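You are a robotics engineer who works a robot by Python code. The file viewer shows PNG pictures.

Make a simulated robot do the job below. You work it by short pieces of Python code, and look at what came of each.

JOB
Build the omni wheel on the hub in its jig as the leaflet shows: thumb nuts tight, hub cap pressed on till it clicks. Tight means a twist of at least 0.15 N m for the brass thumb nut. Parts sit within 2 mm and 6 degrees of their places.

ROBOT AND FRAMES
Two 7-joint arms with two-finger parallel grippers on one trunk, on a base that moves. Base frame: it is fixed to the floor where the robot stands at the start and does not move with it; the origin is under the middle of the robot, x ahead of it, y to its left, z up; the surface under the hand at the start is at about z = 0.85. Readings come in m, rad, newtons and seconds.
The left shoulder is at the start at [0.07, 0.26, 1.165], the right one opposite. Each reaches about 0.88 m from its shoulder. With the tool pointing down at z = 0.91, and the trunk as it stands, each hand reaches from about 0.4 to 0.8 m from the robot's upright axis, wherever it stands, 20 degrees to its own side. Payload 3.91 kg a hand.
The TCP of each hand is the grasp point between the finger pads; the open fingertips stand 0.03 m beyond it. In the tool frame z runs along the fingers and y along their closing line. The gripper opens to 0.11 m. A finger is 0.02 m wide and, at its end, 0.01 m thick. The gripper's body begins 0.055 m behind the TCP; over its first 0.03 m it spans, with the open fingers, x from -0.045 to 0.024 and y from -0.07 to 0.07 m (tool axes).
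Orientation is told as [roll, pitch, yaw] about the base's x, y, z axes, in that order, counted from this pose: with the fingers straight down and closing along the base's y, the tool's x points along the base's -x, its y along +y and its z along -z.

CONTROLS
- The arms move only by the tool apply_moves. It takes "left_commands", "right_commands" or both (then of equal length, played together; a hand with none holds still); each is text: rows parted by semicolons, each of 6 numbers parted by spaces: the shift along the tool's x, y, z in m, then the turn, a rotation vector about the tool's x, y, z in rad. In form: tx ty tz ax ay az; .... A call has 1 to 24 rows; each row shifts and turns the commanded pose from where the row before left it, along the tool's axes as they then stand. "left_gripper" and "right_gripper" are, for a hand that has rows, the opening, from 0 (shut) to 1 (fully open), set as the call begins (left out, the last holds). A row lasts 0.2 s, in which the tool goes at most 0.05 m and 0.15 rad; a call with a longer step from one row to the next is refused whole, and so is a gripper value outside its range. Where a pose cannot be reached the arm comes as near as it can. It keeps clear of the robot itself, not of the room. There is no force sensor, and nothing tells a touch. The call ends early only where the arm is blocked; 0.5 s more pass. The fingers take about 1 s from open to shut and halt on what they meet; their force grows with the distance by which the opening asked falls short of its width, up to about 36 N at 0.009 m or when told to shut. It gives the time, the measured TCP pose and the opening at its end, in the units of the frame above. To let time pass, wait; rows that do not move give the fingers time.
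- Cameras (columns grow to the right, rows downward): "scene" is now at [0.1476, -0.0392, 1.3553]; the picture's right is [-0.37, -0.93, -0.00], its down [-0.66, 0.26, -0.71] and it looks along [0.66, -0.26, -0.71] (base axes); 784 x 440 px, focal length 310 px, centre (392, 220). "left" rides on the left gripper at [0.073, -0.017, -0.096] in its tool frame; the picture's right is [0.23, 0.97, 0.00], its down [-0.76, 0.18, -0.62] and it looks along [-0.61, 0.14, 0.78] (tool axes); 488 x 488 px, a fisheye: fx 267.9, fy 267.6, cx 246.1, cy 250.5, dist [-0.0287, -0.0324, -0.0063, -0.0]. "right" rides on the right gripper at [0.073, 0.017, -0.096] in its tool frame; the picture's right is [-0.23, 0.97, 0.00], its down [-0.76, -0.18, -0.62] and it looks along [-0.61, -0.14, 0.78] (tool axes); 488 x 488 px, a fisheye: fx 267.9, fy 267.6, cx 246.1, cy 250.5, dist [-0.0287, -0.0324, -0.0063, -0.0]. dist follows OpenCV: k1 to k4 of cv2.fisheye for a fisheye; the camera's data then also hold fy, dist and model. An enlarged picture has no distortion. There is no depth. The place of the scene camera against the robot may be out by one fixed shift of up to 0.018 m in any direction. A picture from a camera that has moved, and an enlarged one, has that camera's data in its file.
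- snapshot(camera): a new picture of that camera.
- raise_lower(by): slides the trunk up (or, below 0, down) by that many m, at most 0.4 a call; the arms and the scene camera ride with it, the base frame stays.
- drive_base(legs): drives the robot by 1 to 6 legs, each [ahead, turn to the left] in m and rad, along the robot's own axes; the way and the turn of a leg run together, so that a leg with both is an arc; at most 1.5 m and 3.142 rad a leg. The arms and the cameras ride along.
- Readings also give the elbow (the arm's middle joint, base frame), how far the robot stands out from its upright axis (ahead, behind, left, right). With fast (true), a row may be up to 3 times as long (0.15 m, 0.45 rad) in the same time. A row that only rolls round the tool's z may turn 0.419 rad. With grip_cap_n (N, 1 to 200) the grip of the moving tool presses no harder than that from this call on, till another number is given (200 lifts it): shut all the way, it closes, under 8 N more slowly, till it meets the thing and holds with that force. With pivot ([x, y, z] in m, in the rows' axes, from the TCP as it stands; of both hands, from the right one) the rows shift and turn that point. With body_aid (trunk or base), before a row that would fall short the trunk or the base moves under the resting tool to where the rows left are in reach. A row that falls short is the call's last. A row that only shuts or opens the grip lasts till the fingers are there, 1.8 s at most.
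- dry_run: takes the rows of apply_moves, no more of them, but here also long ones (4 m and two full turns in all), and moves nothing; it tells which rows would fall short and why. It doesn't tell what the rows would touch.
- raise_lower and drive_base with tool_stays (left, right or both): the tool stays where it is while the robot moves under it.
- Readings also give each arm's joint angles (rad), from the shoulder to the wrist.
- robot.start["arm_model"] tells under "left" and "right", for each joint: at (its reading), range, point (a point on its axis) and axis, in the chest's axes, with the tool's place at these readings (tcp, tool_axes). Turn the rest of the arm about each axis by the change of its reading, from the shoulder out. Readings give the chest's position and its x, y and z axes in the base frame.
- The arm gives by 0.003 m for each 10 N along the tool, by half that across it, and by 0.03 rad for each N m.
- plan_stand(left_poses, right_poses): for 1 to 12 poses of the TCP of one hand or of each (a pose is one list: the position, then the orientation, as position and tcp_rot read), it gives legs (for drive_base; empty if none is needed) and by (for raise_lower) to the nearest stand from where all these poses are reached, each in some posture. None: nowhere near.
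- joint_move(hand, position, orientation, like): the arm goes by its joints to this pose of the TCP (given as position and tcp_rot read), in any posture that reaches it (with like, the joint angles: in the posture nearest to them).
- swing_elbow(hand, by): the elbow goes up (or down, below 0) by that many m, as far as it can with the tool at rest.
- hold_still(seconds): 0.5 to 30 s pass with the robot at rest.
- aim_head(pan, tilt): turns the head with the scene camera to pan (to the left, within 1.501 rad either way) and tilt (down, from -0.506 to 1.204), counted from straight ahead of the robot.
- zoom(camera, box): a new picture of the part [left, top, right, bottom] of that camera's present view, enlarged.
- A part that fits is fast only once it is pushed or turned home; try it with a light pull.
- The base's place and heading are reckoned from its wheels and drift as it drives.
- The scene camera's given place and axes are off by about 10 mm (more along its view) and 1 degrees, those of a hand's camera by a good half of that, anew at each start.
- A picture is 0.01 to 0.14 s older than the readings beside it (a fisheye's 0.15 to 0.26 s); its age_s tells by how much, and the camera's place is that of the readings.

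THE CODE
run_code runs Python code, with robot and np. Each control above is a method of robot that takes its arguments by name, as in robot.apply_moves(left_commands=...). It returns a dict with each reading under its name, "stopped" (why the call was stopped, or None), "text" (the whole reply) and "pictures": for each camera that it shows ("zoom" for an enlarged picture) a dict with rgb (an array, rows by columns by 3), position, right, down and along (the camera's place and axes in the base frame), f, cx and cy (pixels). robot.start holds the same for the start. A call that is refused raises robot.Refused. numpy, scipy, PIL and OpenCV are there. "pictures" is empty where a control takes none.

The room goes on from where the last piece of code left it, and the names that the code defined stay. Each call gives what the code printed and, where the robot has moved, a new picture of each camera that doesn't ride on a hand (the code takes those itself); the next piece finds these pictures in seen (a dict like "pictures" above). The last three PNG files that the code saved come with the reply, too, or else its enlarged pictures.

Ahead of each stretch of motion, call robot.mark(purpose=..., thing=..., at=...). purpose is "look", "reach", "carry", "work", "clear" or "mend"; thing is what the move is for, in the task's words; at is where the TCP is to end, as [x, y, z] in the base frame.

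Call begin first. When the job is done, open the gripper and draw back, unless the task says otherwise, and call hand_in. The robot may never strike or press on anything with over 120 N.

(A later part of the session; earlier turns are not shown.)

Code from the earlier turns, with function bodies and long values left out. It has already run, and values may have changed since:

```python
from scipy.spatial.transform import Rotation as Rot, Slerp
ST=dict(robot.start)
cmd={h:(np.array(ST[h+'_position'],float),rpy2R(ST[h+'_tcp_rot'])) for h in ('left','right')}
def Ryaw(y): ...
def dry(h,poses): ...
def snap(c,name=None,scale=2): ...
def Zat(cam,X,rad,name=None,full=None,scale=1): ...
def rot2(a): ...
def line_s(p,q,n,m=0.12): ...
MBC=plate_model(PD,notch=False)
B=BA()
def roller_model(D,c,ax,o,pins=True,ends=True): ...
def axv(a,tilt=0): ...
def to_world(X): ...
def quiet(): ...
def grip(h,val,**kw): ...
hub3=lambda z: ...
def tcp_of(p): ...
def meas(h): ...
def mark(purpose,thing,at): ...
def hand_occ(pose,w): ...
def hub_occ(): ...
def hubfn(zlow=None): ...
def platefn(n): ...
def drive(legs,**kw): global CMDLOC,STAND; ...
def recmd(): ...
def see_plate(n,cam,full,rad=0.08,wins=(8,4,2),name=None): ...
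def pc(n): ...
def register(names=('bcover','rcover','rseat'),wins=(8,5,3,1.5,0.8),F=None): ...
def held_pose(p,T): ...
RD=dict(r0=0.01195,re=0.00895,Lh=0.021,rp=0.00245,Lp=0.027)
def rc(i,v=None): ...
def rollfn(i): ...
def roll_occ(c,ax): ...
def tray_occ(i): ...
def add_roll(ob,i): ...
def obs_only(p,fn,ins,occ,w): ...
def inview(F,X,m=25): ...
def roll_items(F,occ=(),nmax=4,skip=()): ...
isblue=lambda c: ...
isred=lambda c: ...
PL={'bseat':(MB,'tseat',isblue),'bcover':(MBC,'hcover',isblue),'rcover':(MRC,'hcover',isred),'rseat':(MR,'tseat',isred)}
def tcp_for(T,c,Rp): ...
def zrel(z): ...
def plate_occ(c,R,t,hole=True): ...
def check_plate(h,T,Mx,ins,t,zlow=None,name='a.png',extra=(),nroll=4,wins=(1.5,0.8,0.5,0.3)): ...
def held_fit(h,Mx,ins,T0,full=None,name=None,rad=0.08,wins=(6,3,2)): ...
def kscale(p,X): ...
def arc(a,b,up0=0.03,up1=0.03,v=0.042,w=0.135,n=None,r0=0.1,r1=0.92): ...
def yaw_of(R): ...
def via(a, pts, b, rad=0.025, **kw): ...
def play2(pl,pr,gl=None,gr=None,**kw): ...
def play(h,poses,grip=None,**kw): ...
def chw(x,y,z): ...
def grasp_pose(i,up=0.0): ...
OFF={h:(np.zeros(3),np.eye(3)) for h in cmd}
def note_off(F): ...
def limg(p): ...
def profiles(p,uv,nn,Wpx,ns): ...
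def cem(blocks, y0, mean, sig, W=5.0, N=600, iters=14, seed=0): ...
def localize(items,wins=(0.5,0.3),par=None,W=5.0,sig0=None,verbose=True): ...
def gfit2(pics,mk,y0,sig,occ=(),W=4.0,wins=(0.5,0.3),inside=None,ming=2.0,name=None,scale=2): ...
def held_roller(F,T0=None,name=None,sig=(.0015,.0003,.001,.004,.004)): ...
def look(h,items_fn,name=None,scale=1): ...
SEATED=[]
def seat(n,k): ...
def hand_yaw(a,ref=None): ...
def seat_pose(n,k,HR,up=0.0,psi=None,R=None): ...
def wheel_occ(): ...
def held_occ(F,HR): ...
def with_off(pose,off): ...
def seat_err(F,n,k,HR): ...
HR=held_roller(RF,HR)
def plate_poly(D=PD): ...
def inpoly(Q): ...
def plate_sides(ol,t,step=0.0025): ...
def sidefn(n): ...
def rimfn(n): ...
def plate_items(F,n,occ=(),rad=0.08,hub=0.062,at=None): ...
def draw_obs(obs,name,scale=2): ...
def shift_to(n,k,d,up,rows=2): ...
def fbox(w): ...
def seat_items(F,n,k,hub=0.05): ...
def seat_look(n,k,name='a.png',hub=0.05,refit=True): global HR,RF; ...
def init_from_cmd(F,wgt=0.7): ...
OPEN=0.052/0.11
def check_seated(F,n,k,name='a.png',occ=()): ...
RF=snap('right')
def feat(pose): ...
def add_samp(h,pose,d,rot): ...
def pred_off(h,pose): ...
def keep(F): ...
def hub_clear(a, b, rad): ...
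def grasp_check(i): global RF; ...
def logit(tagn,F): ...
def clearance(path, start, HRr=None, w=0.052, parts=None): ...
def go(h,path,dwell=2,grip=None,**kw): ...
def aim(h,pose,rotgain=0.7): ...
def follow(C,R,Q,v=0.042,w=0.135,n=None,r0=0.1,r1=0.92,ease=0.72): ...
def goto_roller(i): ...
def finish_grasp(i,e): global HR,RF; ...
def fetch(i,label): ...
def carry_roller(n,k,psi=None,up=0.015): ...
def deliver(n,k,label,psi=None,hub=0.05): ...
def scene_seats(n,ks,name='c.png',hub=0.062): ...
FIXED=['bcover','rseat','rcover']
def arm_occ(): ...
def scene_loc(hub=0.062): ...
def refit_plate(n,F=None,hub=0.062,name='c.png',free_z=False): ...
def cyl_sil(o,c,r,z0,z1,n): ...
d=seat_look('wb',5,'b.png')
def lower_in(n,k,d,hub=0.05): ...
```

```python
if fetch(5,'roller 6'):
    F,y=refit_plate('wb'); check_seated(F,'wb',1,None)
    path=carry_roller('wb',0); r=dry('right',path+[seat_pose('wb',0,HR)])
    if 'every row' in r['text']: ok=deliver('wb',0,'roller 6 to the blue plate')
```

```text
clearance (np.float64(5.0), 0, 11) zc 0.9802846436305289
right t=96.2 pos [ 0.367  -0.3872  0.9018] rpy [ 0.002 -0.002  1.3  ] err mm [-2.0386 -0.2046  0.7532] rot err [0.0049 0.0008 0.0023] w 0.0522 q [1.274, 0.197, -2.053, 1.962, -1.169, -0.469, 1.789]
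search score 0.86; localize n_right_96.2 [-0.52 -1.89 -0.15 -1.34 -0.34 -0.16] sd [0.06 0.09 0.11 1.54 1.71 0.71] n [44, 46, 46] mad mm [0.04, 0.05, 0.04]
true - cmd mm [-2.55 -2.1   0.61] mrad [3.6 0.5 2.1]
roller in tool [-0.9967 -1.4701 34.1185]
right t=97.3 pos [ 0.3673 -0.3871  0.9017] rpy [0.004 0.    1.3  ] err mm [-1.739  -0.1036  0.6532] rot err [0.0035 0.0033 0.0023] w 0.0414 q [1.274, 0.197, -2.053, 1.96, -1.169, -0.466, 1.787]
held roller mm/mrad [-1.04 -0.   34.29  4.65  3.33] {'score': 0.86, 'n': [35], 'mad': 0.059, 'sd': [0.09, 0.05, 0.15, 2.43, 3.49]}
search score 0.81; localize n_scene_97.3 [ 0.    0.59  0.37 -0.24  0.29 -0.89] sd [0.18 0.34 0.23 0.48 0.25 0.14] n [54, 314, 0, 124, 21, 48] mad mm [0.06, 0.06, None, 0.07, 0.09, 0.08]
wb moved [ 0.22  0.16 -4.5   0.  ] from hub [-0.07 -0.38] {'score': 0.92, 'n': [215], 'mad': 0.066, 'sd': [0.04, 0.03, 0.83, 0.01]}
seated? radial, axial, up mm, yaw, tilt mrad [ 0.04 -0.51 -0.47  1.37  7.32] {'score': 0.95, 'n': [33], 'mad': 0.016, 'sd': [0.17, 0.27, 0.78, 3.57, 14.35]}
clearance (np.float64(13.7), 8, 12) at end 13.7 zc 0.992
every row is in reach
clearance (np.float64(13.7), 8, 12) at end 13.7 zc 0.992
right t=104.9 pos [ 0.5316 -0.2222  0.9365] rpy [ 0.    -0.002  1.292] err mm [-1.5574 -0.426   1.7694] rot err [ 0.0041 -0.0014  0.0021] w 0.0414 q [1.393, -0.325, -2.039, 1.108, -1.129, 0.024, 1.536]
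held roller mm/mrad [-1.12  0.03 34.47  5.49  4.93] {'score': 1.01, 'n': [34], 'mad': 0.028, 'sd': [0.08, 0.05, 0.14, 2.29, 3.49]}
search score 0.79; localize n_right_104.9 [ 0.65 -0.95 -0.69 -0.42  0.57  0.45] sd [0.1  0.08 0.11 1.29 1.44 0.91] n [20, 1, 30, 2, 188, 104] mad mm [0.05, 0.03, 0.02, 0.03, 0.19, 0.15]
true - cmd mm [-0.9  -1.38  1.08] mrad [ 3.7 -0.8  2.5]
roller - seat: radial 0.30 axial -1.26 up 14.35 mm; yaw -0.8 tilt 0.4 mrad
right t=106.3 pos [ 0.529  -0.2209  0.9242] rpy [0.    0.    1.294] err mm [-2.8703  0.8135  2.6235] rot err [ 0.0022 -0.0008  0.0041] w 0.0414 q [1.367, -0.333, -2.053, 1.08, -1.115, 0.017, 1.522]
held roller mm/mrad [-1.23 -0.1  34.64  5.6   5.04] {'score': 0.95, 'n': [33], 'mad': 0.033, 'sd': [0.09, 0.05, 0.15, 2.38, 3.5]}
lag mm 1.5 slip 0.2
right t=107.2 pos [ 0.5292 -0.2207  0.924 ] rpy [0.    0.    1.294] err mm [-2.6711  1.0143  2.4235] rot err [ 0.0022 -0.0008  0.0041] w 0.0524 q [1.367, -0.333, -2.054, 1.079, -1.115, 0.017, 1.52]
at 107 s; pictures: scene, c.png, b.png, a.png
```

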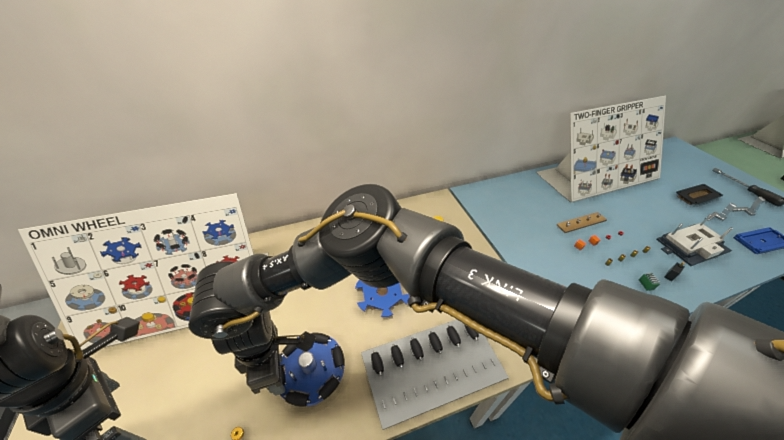

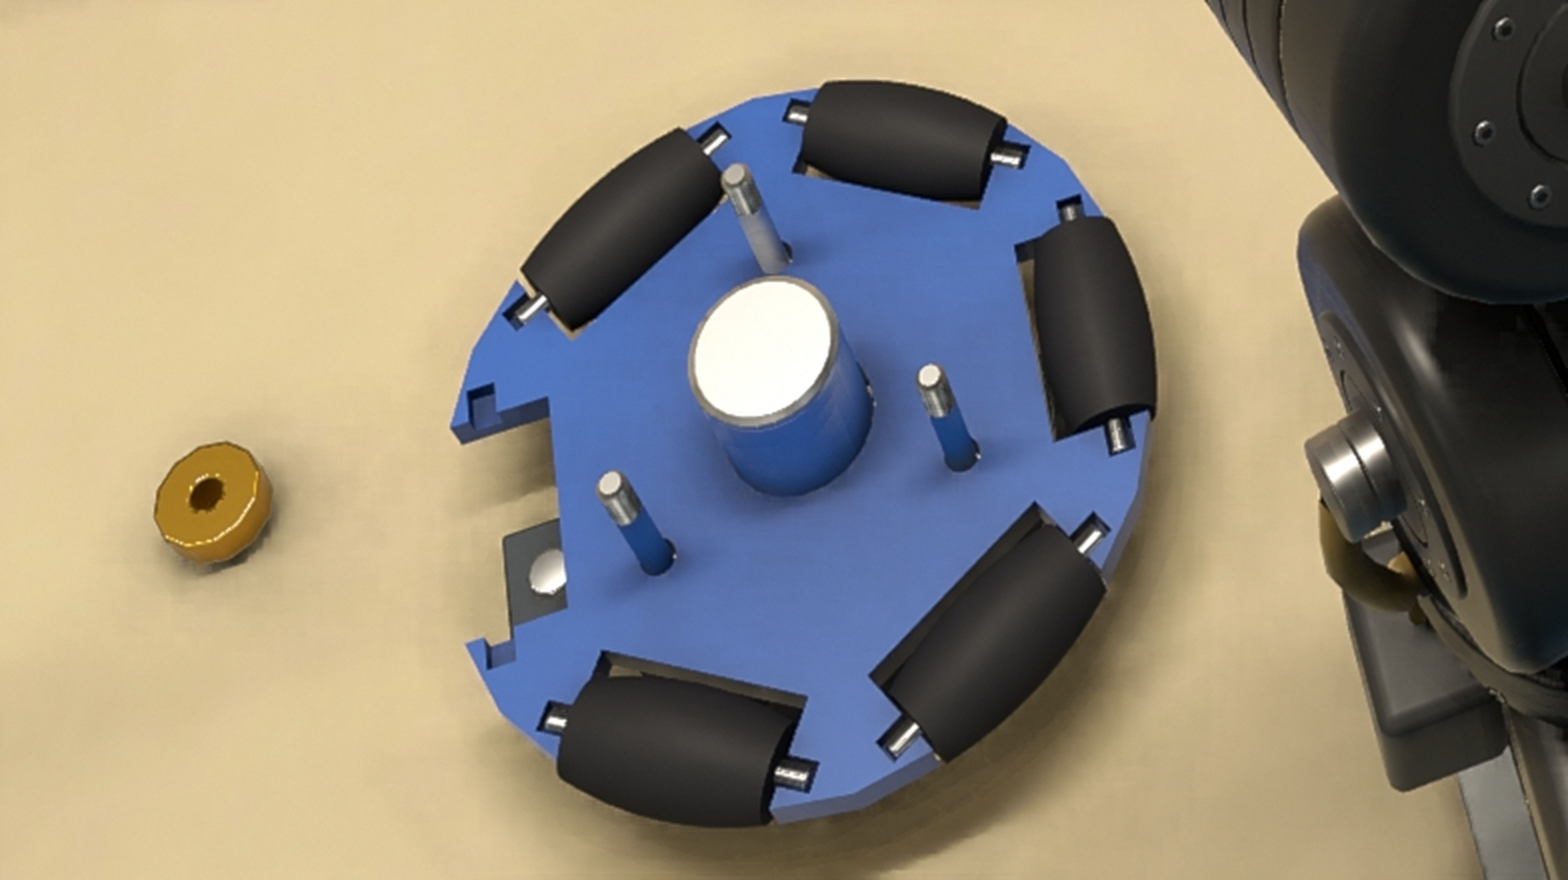

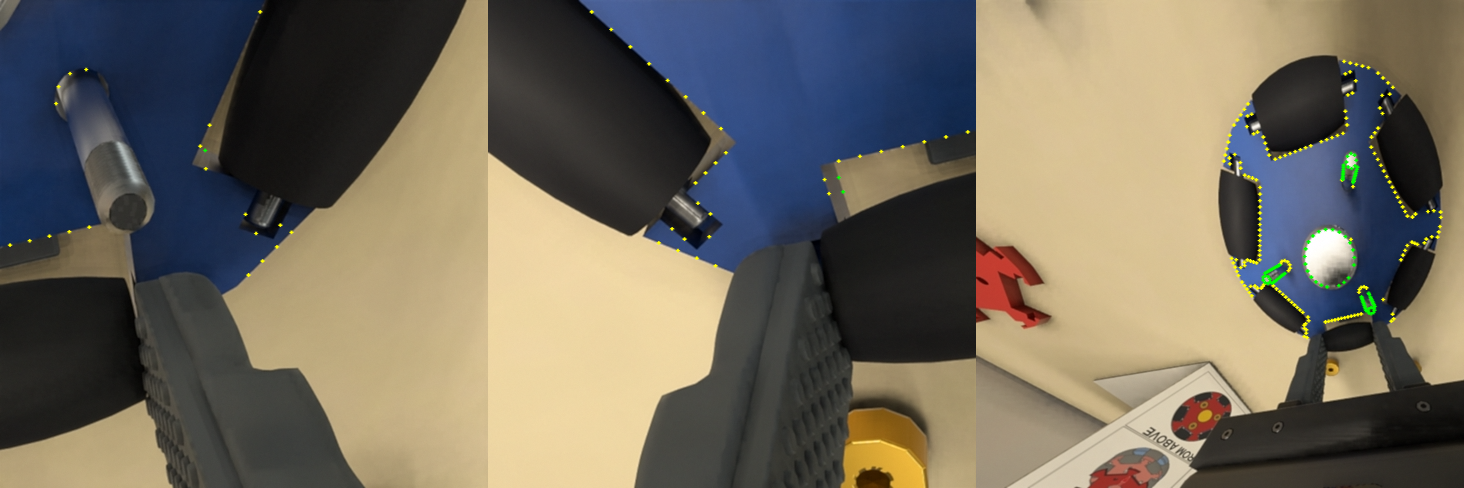

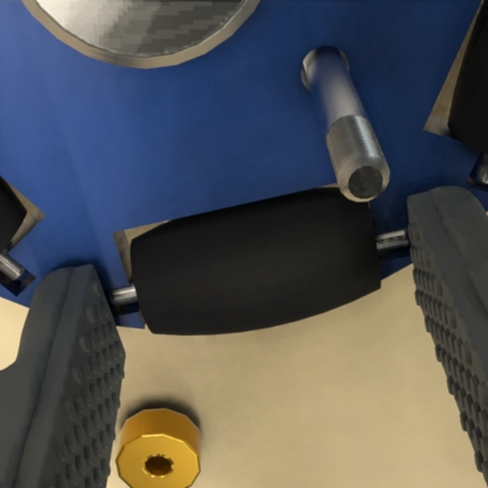

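```python
def plate_grasp(n,psi,ztool,up=0.0): return pc(n)+[0,0,ztool+up],Ryaw(psi)
psiC=B.v['bcover'][2]+np.pi/6
g=aim('right',plate_grasp('bcover',psiC,0.0262,0.012)); c=cmd['right'][0]; zc=zrel(0.082)+0.03+0.018
path=via(cmd['right'],[np.r_[c[:2],zc],np.r_[0.6*c[:2]+0.4*g[0][:2],zc],np.r_[g[0][:2],0.945]],g,r0=0.25,r1=0.85)
print([clearance(path[:1],cmd['right'],None,w) for w in(0.052,0.07,0.09,0.11)],clearance(path[1:],path[0],None,0.11))
r=dry('right',path)
if 'every row' in r['text']:
    mark('reach','blue cover plate',plate_grasp('bcover',psiC,0.0262)[0]); go('right',path,2,grip=1.0)
    RF,ob=look('right',lambda F:plate_items(F,'bcover',hub=0),'a.png',2); keep(RF)
    tp,tR=tcp_of(RF); print('cover in tool',(pc('bcover')-tp)@tR*1000)
    FIXED=['rseat','rcover']
    SF,y=refit_plate('wb'); AX=[check_seated(SF,'wb',k,None) for k in range(6)]
```

```text
[(np.float64(4.5), 0, 1), (np.float64(2.5), 0, 1), (np.float64(1.3), 0, 1), (np.float64(4.0), 0, 1)] (np.float64(10.3), 0, 13)
every row is in reach
right t=110.7 pos [ 0.5931 -0.5196  0.9065] rpy [ 0.    -0.003  1.68 ] err mm [-1.7406 -0.6763  0.7909] rot err [0.0062 0.0006 0.0017] w 0.1102 q [1.435, 0.187, -2.215, 1.112, -0.904, 0.155, 0.689]
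search score 0.89; localize n_right_110.7 [-0.   -1.83 -0.46 -1.59 -0.11  0.92] sd [0.08 0.07 0.07 1.4  1.44 0.63] n [205, 39] mad mm [0.07, 0.19]
true - cmd mm [-1.74 -2.5   0.33] mrad [4.6 0.5 2.7]
cover in tool [-2.0508 -0.4866 37.9865]
search score 0.93; localize n_scene_110.7 [-0.09  0.05  0.22  0.12  0.18 -0.51] sd [0.22 0.29 0.29 0.4  0.33 0.15] n [307, 300, 124, 50, 48] mad mm [0.07, 0.07, 0.11, 0.12, 0.1]
wb moved [-0.13 -0.07  0.19  0.  ] from hub [-0.2  -0.44] {'score': 0.91, 'n': [235], 'mad': 0.073, 'sd': [0.04, 0.04, 0.86, 0.01]}
seated? radial, axial, up mm, yaw, tilt mrad [-0.04  0.26 -1.28  1.01  5.51] {'score': 0.96, 'n': [28], 'mad': 0.049, 'sd': [0.19, 0.39, 0.88, 3.45, 14.74]}
seated? radial, axial, up mm, yaw, tilt mrad [ 0.22 -0.55 -0.51  4.06 -1.53] {'score': 0.92, 'n': [34], 'mad': 0.044, 'sd': [0.17, 0.27, 0.78, 3.51, 13.93]}
seated? radial, axial, up mm, yaw, tilt mrad [ 0.02 -0.03 -1.53  0.1  -5.9 ] {'score': 0.84, 'n': [32], 'mad': 0.026, 'sd': [0.25, 0.1, 0.74, 4.25, 11.86]}
seated? radial, axial, up mm, yaw, tilt mrad [-0.39 -0.01 -0.61 -3.58 -5.7 ] {'score': 0.87, 'n': [30], 'mad': 0.044, 'sd': [0.03, 0.41, 0.9, 2.16, 14.76]}
seated? radial, axial, up mm, yaw, tilt mrad [ 0.16  0.9  -1.11 -4.49  2.57] {'score': 1.02, 'n': [23], 'mad': 0.039, 'sd': [0.35, 0.29, 0.84, 5.44, 12.96]}
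seated? radial, axial, up mm, yaw, tilt mrad [-0.01 -0.75 -0.43  3.12 -0.34] {'score': 1.02, 'n': [21], 'mad': 0.019, 'sd': [0.51, 0.11, 0.94, 5.1, 8.95]}
at 111 s; pictures: scene, a.png, c.png
```

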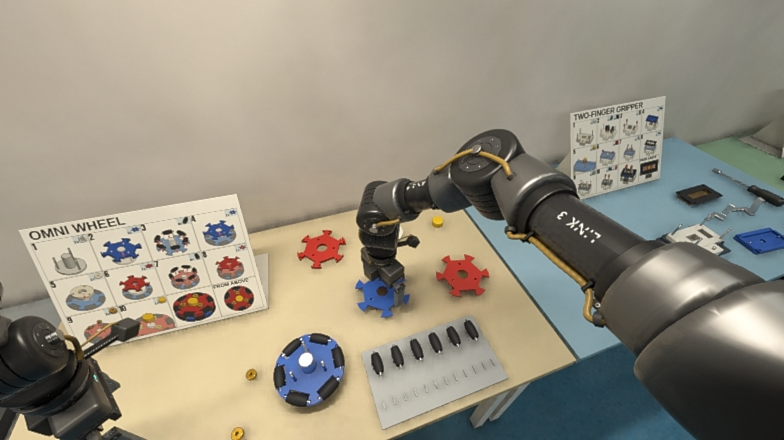

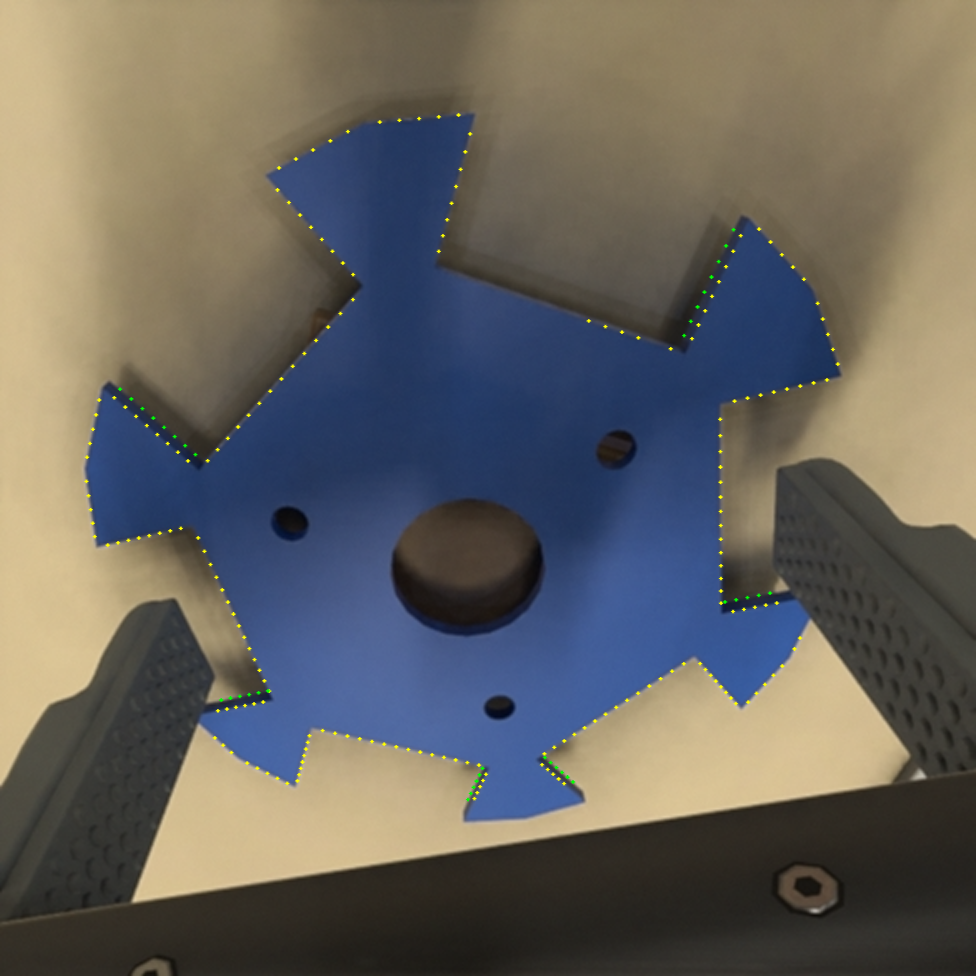

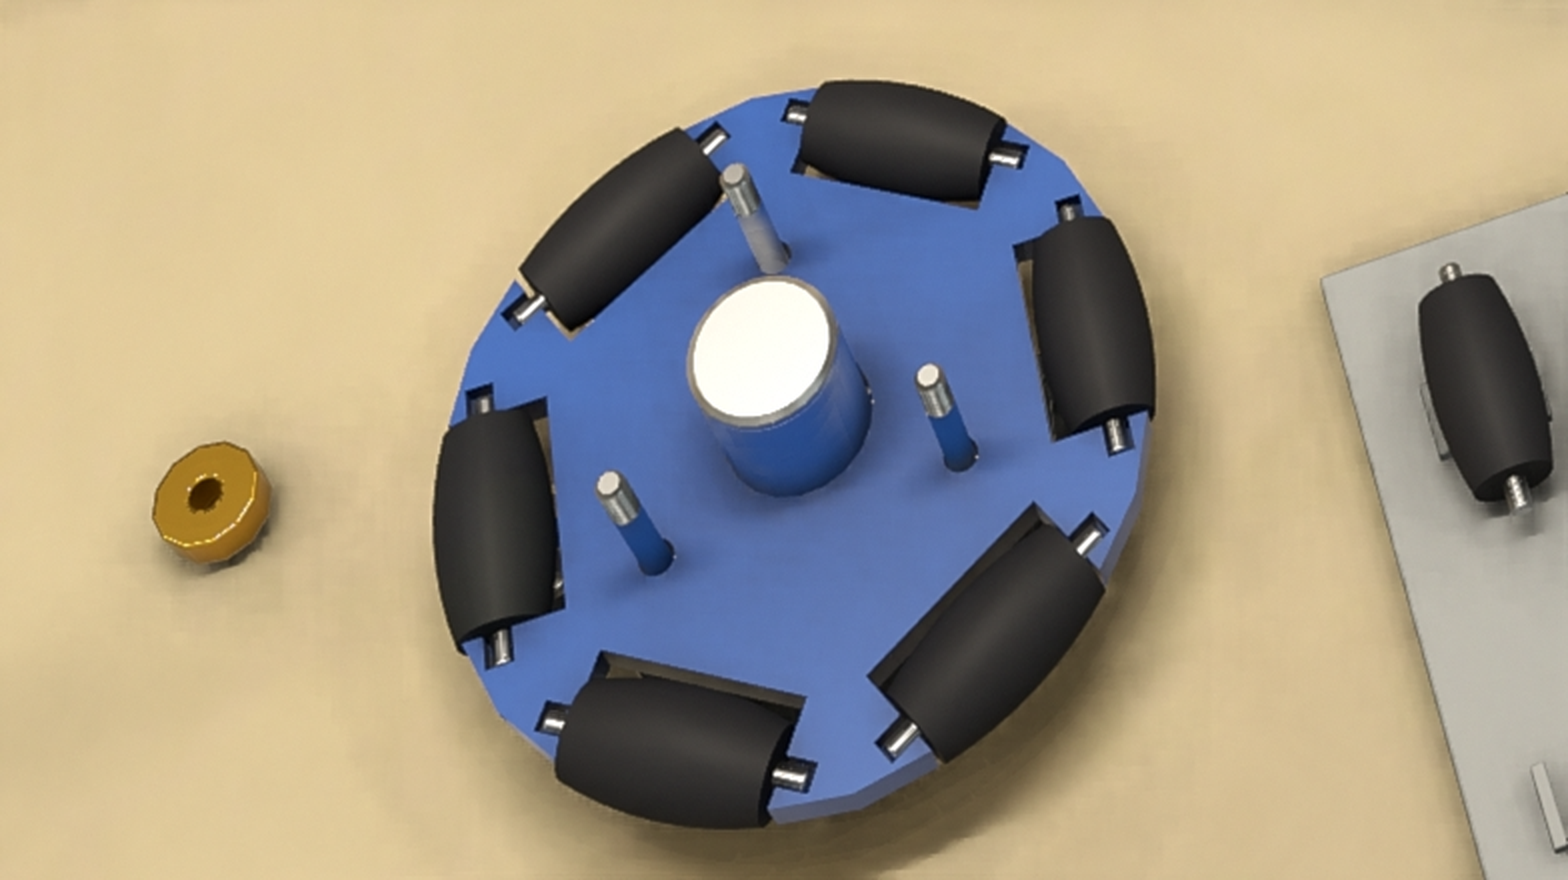

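```python
def take_plate(n,psi,ztool,cap=25,ins=None):
    global RF
    tp,tR=tcp_of(RF); d=plate_grasp(n,psi,ztool)[0]-tp; c,C=cmd['right']
    go('right',[(c+d*[1,1,0.45],C),(c+d*[1,1,0.85],C),(c+d,C)],2)
    RF,ob=look('right',lambda F:plate_items(F,n,hub=0)); keep(RF); tp,tR=tcp_of(RF); T0=((pc(n)-tp)@tR,tR.T@rot2(B.v[n][2])); print('in tool',T0[0]*1000)
    if abs(T0[0][2]-ztool)>0.0011 or np.abs(T0[0][:2]).max()>0.003: print('off'); return None
    grip('right',0,grip_cap_n=cap); return T0
T0=take_plate('bcover',psiC,0.0258)
if T0 is not None:
    c,C=cmd['right']; mark('carry','blue cover plate',hub3(zrel(0.08)))
    TC,y,p=held_fit('right',MBC,isblue,T0,name='a.png')
else: quiet()
```

```text
right t=111.7 pos [ 0.5941 -0.5162  0.8934] rpy [ 0.    -0.003  1.68 ] err mm [-0.9951  0.5817 -0.1255] rot err [0.0062 0.0006 0.0017] w 0.1102 q [1.407, 0.168, -2.22, 1.065, -0.892, 0.161, 0.677]
search score 0.92; localize n_right_111.7 [ 0.18 -1.71  0.51 -0.98 -0.15  1.07] sd [0.06 0.05 0.06 1.34 1.35 0.63] n [196, 27] mad mm [0.07, 0.22]
true - cmd mm [-0.8  -1.13  0.39] mrad [5.3 0.5 2.8]
in tool [ 1.3137  1.0827 25.8589]
right t=112.7 pos [ 0.5936 -0.516   0.8944] rpy [ 0.    -0.003  1.68 ] err mm [-1.4958  0.7799  0.8745] rot err [0.0062 0.0006 0.0017] w 0.0979 q [1.408, 0.171, -2.218, 1.073, -0.894, 0.157, 0.679]
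held: in tool mm [ 0.63  0.12 26.41] normal [-0.001  -0.0008 -1.    ] turn vs before mrad [-0.8 -1.  -0.1] {'n': 281, 'mad': 0.19542401411180493}
at 113 s; pictures: scene, a.png
```

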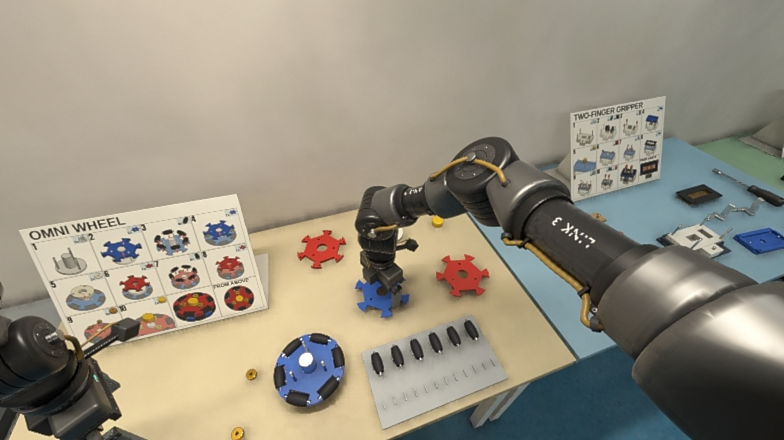

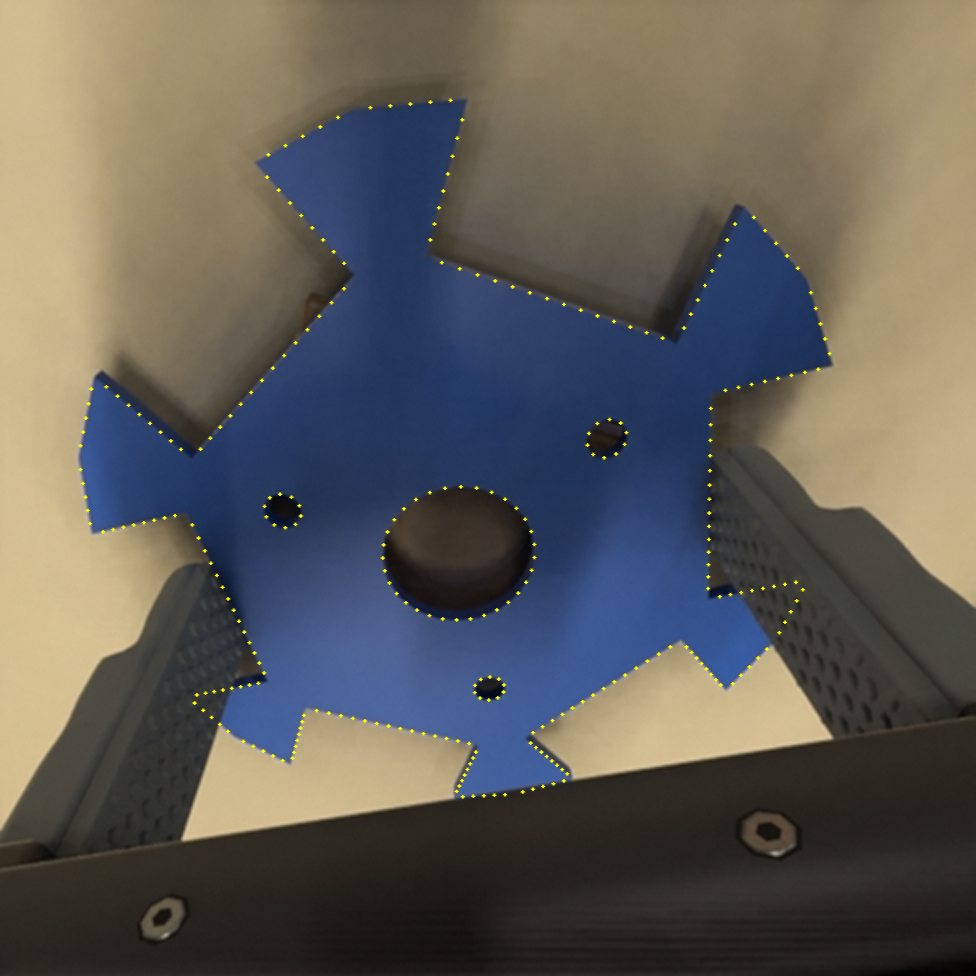

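```python
def carry_plate(T,top,yaw,t):
    want=tcp_for(T,hub3(zrel(top)),rot2(yaw)); g=aim('right',want); c=cmd['right'][0]; zc=g[0][2]+0.016
    return via(cmd['right'],[np.r_[c[:2],zc],np.r_[g[0][:2],zc+0.004]],g,rad=0.04,r0=0.2,r1=0.85)
def seated_items(F,occ,idx):
    it=[]
    for j in idx:
        c,ax=SEATED[j]
        if inview(F,c): it.append((Zat(F['cam'],c,0.036,full=F),(lambda o,c=c,ax=ax:roller_model(RD,c,ax,o,pins=False,ends=False)),None,list(occ)))
    return it
def hover_look(T,Mx,ins,t,under,zlow,name='a.png',held=None,nroll=3,occf=None):
    global RF
    RF=snap('right'); init_from_cmd(RF); T,y,p=(held or held_fit)('right',Mx,ins,T,full=RF)
    po=(occf or plate_occ)(*held_pose(RF,T),t); oc=po+wheel_occ()
    it=[(Zat('right',hub3(zrel(0.079)),0.025,full=RF),hubfn(zlow),None,oc)]
    if under:
        it+=[(p,rimfn(under),PL[under][2],oc),(p,sidefn(under),None,oc)]
    ob=localize(it+roll_items(RF,po,nroll)); note_off(RF)
    c,Rp=held_pose(RF,T); yaw=np.arctan2(Rp[1,0],Rp[0,0])
    print('plate - hub mm',np.round((c-hub3(zrel(0)))*1000,2),'yaw - hub deg %.2f'%np.degrees(yaw-B.v['hub'][2]),'normal',Rp[:,2])
    if name: draw_obs(ob[:3 if under else 2],name)
    return T,c,yaw
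for j,k in enumerate([3,4,2,5,1,0]):
    c,a=seat('wb',k); SEATED[j]=(c+rot2(a)@(AX[k][:3]*[1,1,0.6]),axv(a+np.pi/2))
path=carry_plate(TC,0.090,B.v['wb'][2],0.004); print(np.array([p for p,R in path]))
r=go('right',path,2)
TC,c,yaw=hover_look(TC,MBC,isblue,0.004,'wb',0.05); keep(RF)
print('seat plate - hub',(B.v['wb'][:2]-B.v['hub'][:2])*1000,np.degrees(B.v['wb'][2]-B.v['hub'][2]))
```

```text
[[ 0.5951 -0.5168  0.9021]
 [ 0.5951 -0.5168  0.9158]
 [ 0.5951 -0.5168  0.9383]
 [ 0.5916 -0.5064  0.9678]
 [ 0.5795 -0.4701  0.9816]
 [ 0.5648 -0.426   0.983 ]
 [ 0.5501 -0.3819  0.9837]
 [ 0.5369 -0.3426  0.9844]
 [ 0.5266 -0.3117  0.9848]
 [ 0.5196 -0.2906  0.982 ]
 [ 0.5163 -0.2808  0.974 ]
 [ 0.5161 -0.2804  0.9654]]
right t=115.7 pos [ 0.5134 -0.2824  0.9666] rpy [0.002 0.001 1.815] err mm [-2.7898 -2.0698  1.1575] rot err [0.0001 0.0016 0.0012] w 0.0979 q [1.491, -0.15, -2.051, 1.422, -1.098, -0.009, 1.122]
held: in tool mm [ 0.57  0.06 26.43] normal [-0.0026 -0.0013 -1.    ] turn vs before mrad [-0.5  1.6  0.6] {'n': 266, 'mad': 0.1948161892006677}
search score 0.69; localize n_right_115.7 [ 0.93 -1.04  0.11 -0.05  0.29  1.76] sd [0.09 0.22 0.15 2.81 1.27 1.08] n [15, 41, 7] mad mm [0.09, 0.13, 0.25]
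true - cmd mm [-1.86 -3.11  1.27] mrad [0.1 1.9 3. ]
plate - hub mm [ 0.01 -1.87 90.  ] yaw - hub deg 89.59 normal [0.0026 0.0044 1.    ]
seat plate - hub [-0.1962 -0.4427] 89.62321854420787
at 116 s; pictures: scene, a.png
```

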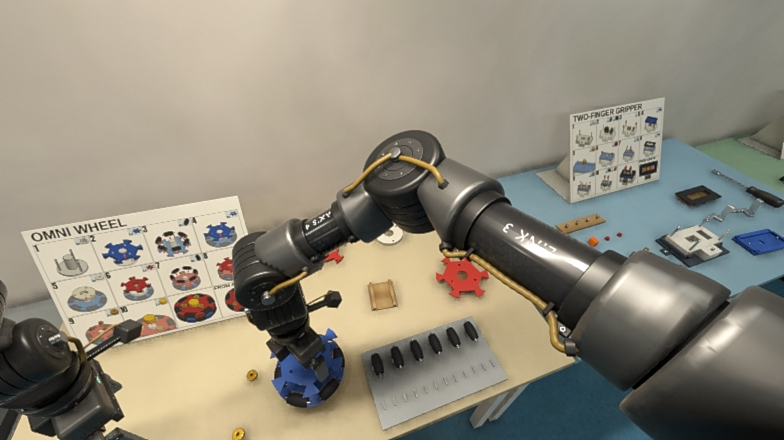

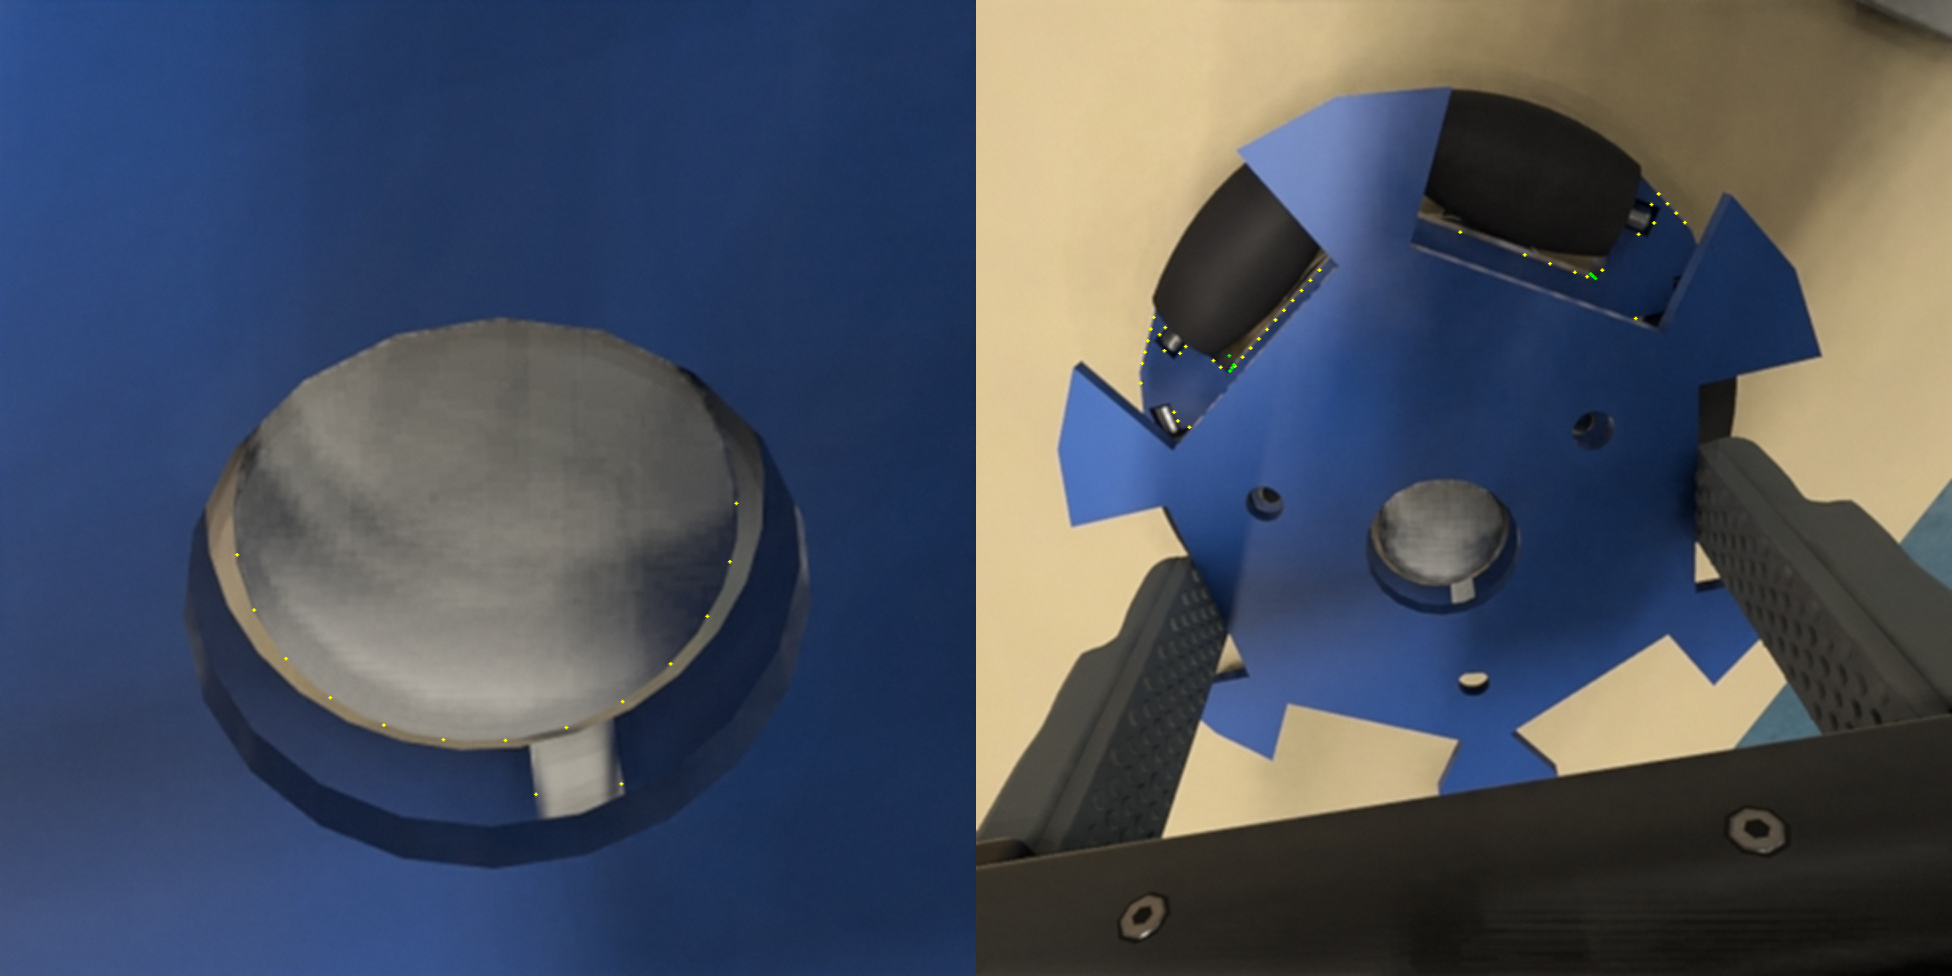

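```python
def scene_plate(Mx,ins,c,yaw,hub=None,name=None):
    F=scene_loc(hub); p=Zat('scene',c,0.085,full=F)
    def mk(y,o):
        R=Rot.from_rotvec([y[4],y[5],0]).as_matrix()@rot2(y[3]); return Mx[0]@R.T+y[:3],Mx[1]@R.T
    y,q=gfit2([p],mk,np.r_[c,yaw,0,0],[.002,.002,.0005,.01,.005,.005],occ=arm_occ()+hub_occ(),inside=ins,name=name)
    print('scene: plate - hub mm',np.round((y[:3]-hub3(zrel(0)))*1000,2),'yaw - hub deg %.2f'%np.degrees(y[3]-B.v['hub'][2]),q); return y
def nudge(c,yaw,cw,yaww,rows=1,dwell=2):
    p,C=cmd['right']; d=np.array(cw)-c; Q=rot2(yaww-yaw)@C
    return go('right',[(p+d*[1,1,(i+1)/rows],Q) for i in range(rows)],dwell)
y=scene_plate(MBC,isblue,c,yaw)
nudge(c,yaw,hub3(zrel(0.0882))+[0,-0.0001,0],B.v['hub'][2]+np.radians(89.8))
TC,c,yaw=hover_look(TC,MBC,isblue,0.004,'wb',0.05)
y=scene_plate(MBC,isblue,c,yaw,name='b.png')
```

```text
search score 0.83; localize n_scene_115.7 [-0.3  -0.18 -0.1   0.02 -0.01 -0.15] sd [0.76 0.63 0.66 0.93 1.06 0.29] n [0, 269, 46, 47] mad mm [None, 0.06, 0.07, 0.08]
scene: plate - hub mm [-0.3  -2.07 89.92] yaw - hub deg 89.64 {'score': 0.79, 'n': [124], 'mad': 0.041, 'sd': [0.15, 0.04, 0.3, 0.84, 2.1, 2.67]}
right t=116.4 pos [ 0.5152 -0.2798  0.9648] rpy [0.003 0.001 1.815] err mm [-0.9892 -1.2374  1.1585] rot err [-0.0001  0.0026 -0.0024] w 0.0979 q [1.487, -0.157, -2.053, 1.414, -1.096, -0.009, 1.121]
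held: in tool mm [ 0.58  0.06 26.42] normal [-0.0027 -0.0014 -1.    ] turn vs before mrad [-0.  0.  0.] {'n': 268, 'mad': 0.2216560643020172}
search score 0.69; localize n_right_116.4 [-0.57 -2.12  0.13 -1.17 -0.2   2.43] sd [0.08 0.21 0.15 2.74 1.17 1.05] n [16, 38, 7] mad mm [0.07, 0.1, 0.17]
true - cmd mm [-1.55 -3.36  1.29] mrad [-1.3  2.4  0. ]
plate - hub mm [ 0.3  -0.39 88.22] yaw - hub deg 89.63 normal [0.0031 0.0058 1.    ]
search score 0.79; localize n_scene_116.4 [-0.44 -0.05  0.    0.03 -0.15  0.03] sd [0.76 0.63 0.65 0.93 1.06 0.3 ] n [0, 250, 46, 45] mad mm [None, 0.06, 0.06, 0.05]
scene: plate - hub mm [ 0.    0.15 88.28] yaw - hub deg 89.66 {'score': 0.77, 'n': [131], 'mad': 0.042, 'sd': [0.14, 0.04, 0.3, 0.87, 2.13, 2.77]}
at 116 s; pictures: scene, a.png, b.png
```

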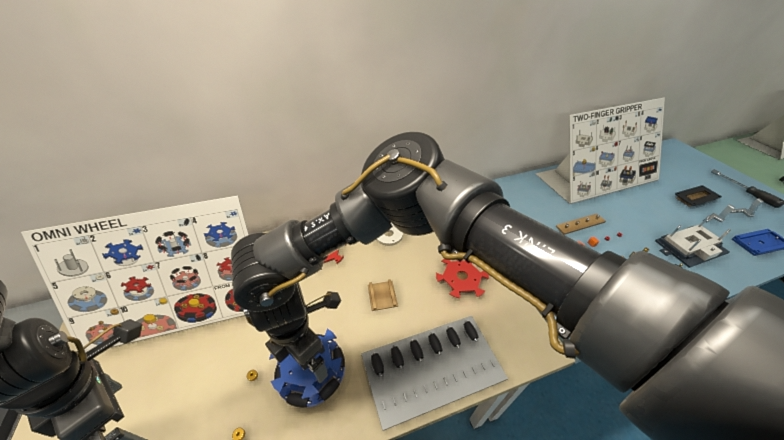

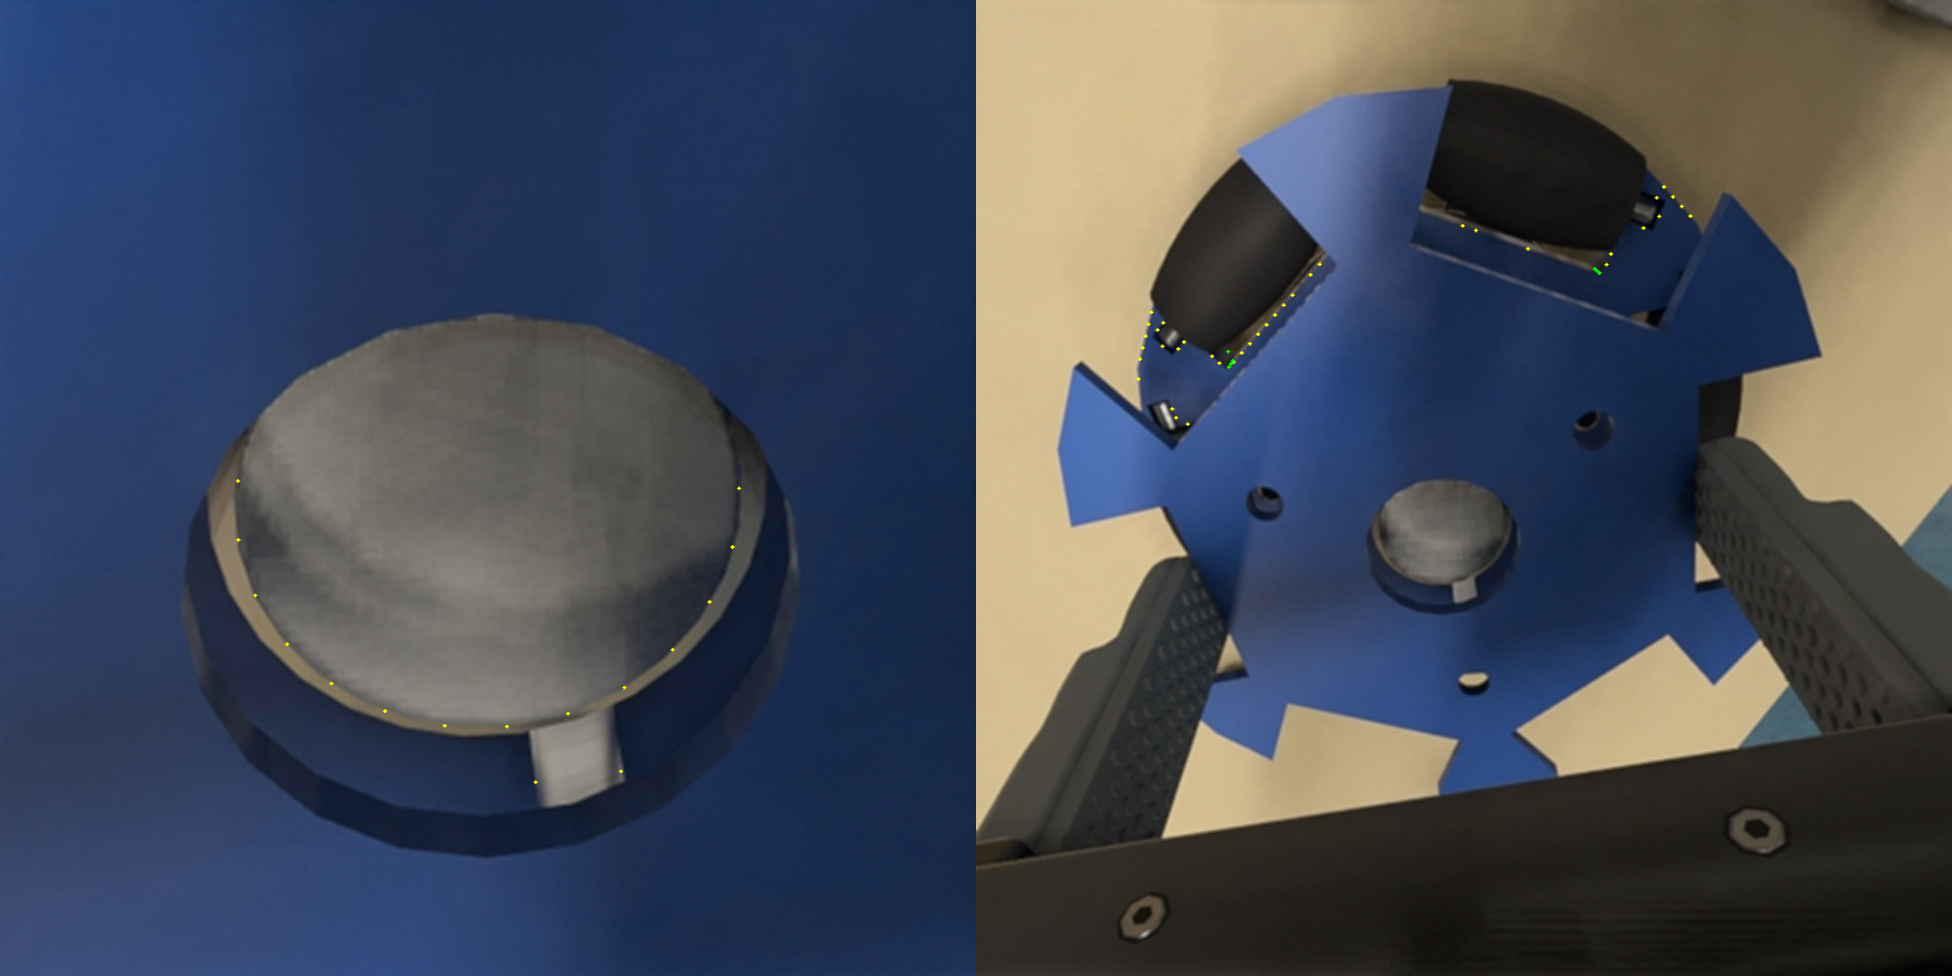

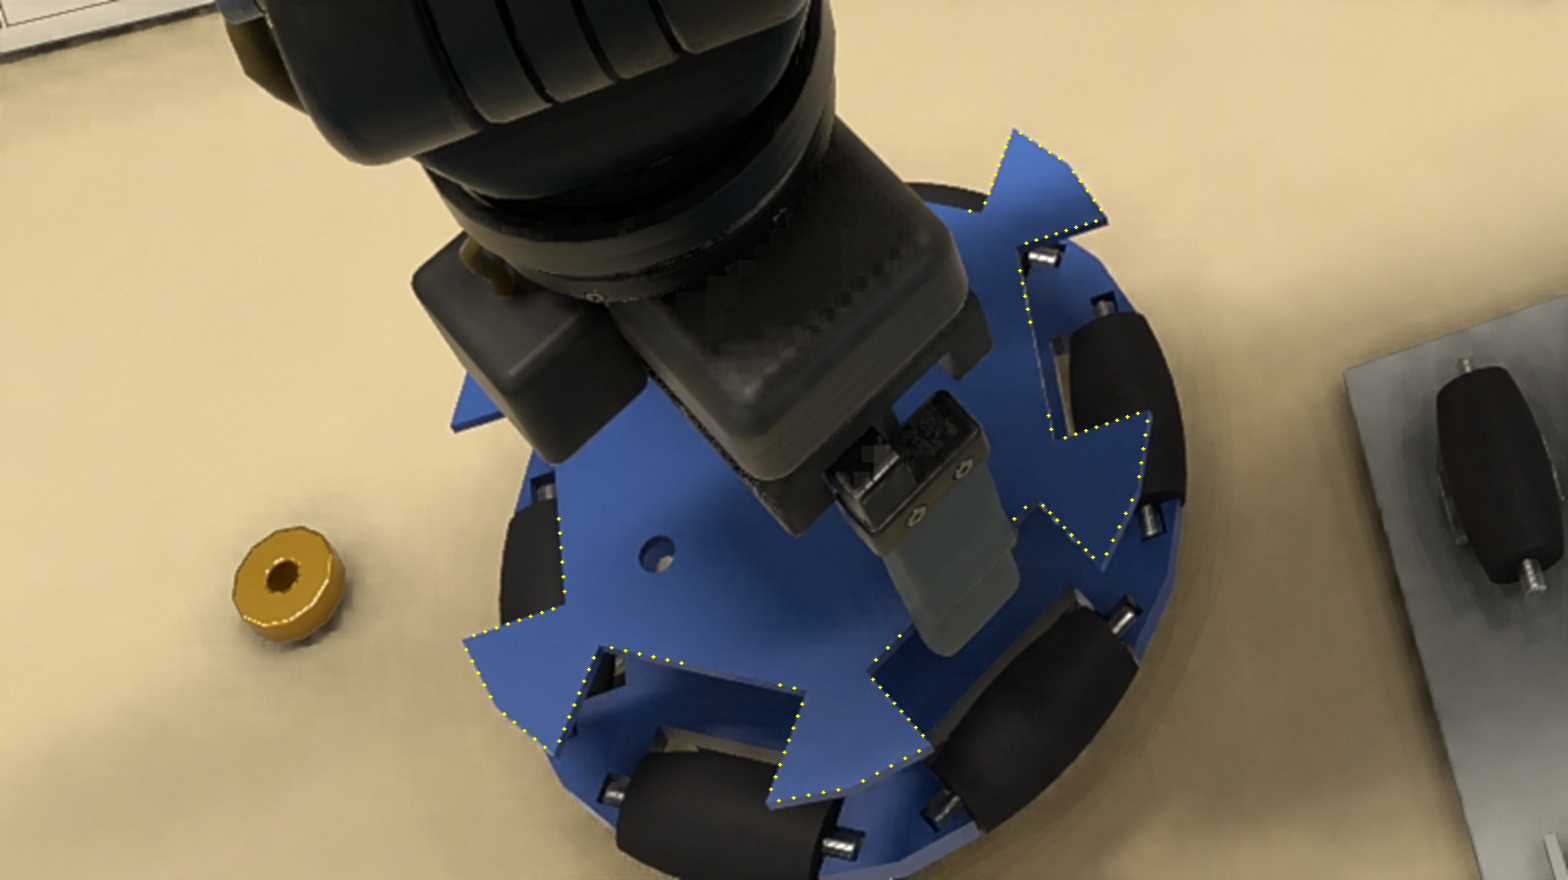

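```python
p,C=cmd['right']; dz=[2,4.5,7.5,11,16,22,28,32.5,34.8]
go('right',[(p+[0,-0.0003*(z>15),-z/1000],C) for z in dz],2)
TC,c,yaw=hover_look(TC,MBC,isblue,0.004,'wb',0.062)
```

```text
right t=119.1 pos [ 0.5155 -0.279   0.929 ] rpy [0.002 0.003 1.815] err mm [-0.592  -0.1359  0.1585] rot err [-0.0018  0.0011 -0.0024] w 0.0979 q [1.415, -0.178, -2.093, 1.332, -1.059, -0.035, 1.072]
held: in tool mm [ 0.59  0.08 26.31] normal [-0.     -0.0003 -1.    ] turn vs before mrad [ 1.  -2.6  0.1] {'n': 227, 'mad': 0.29430304680998065}
search score 0.70; localize n_right_119.1 [-1.54 -1.8   0.26  0.24  1.9   3.31] sd [0.02 0.06 0.1  1.84 1.43 0.86] n [57, 3, 5] mad mm [0.06, 0.06, 0.19]
true - cmd mm [-2.12 -1.94  0.42] mrad [-1.6  3.   0.9]
plate - hub mm [-0.3   0.7  52.67] yaw - hub deg 89.67 normal [0.0034 0.0033 1.    ]
at 119 s; pictures: scene, a.png
```

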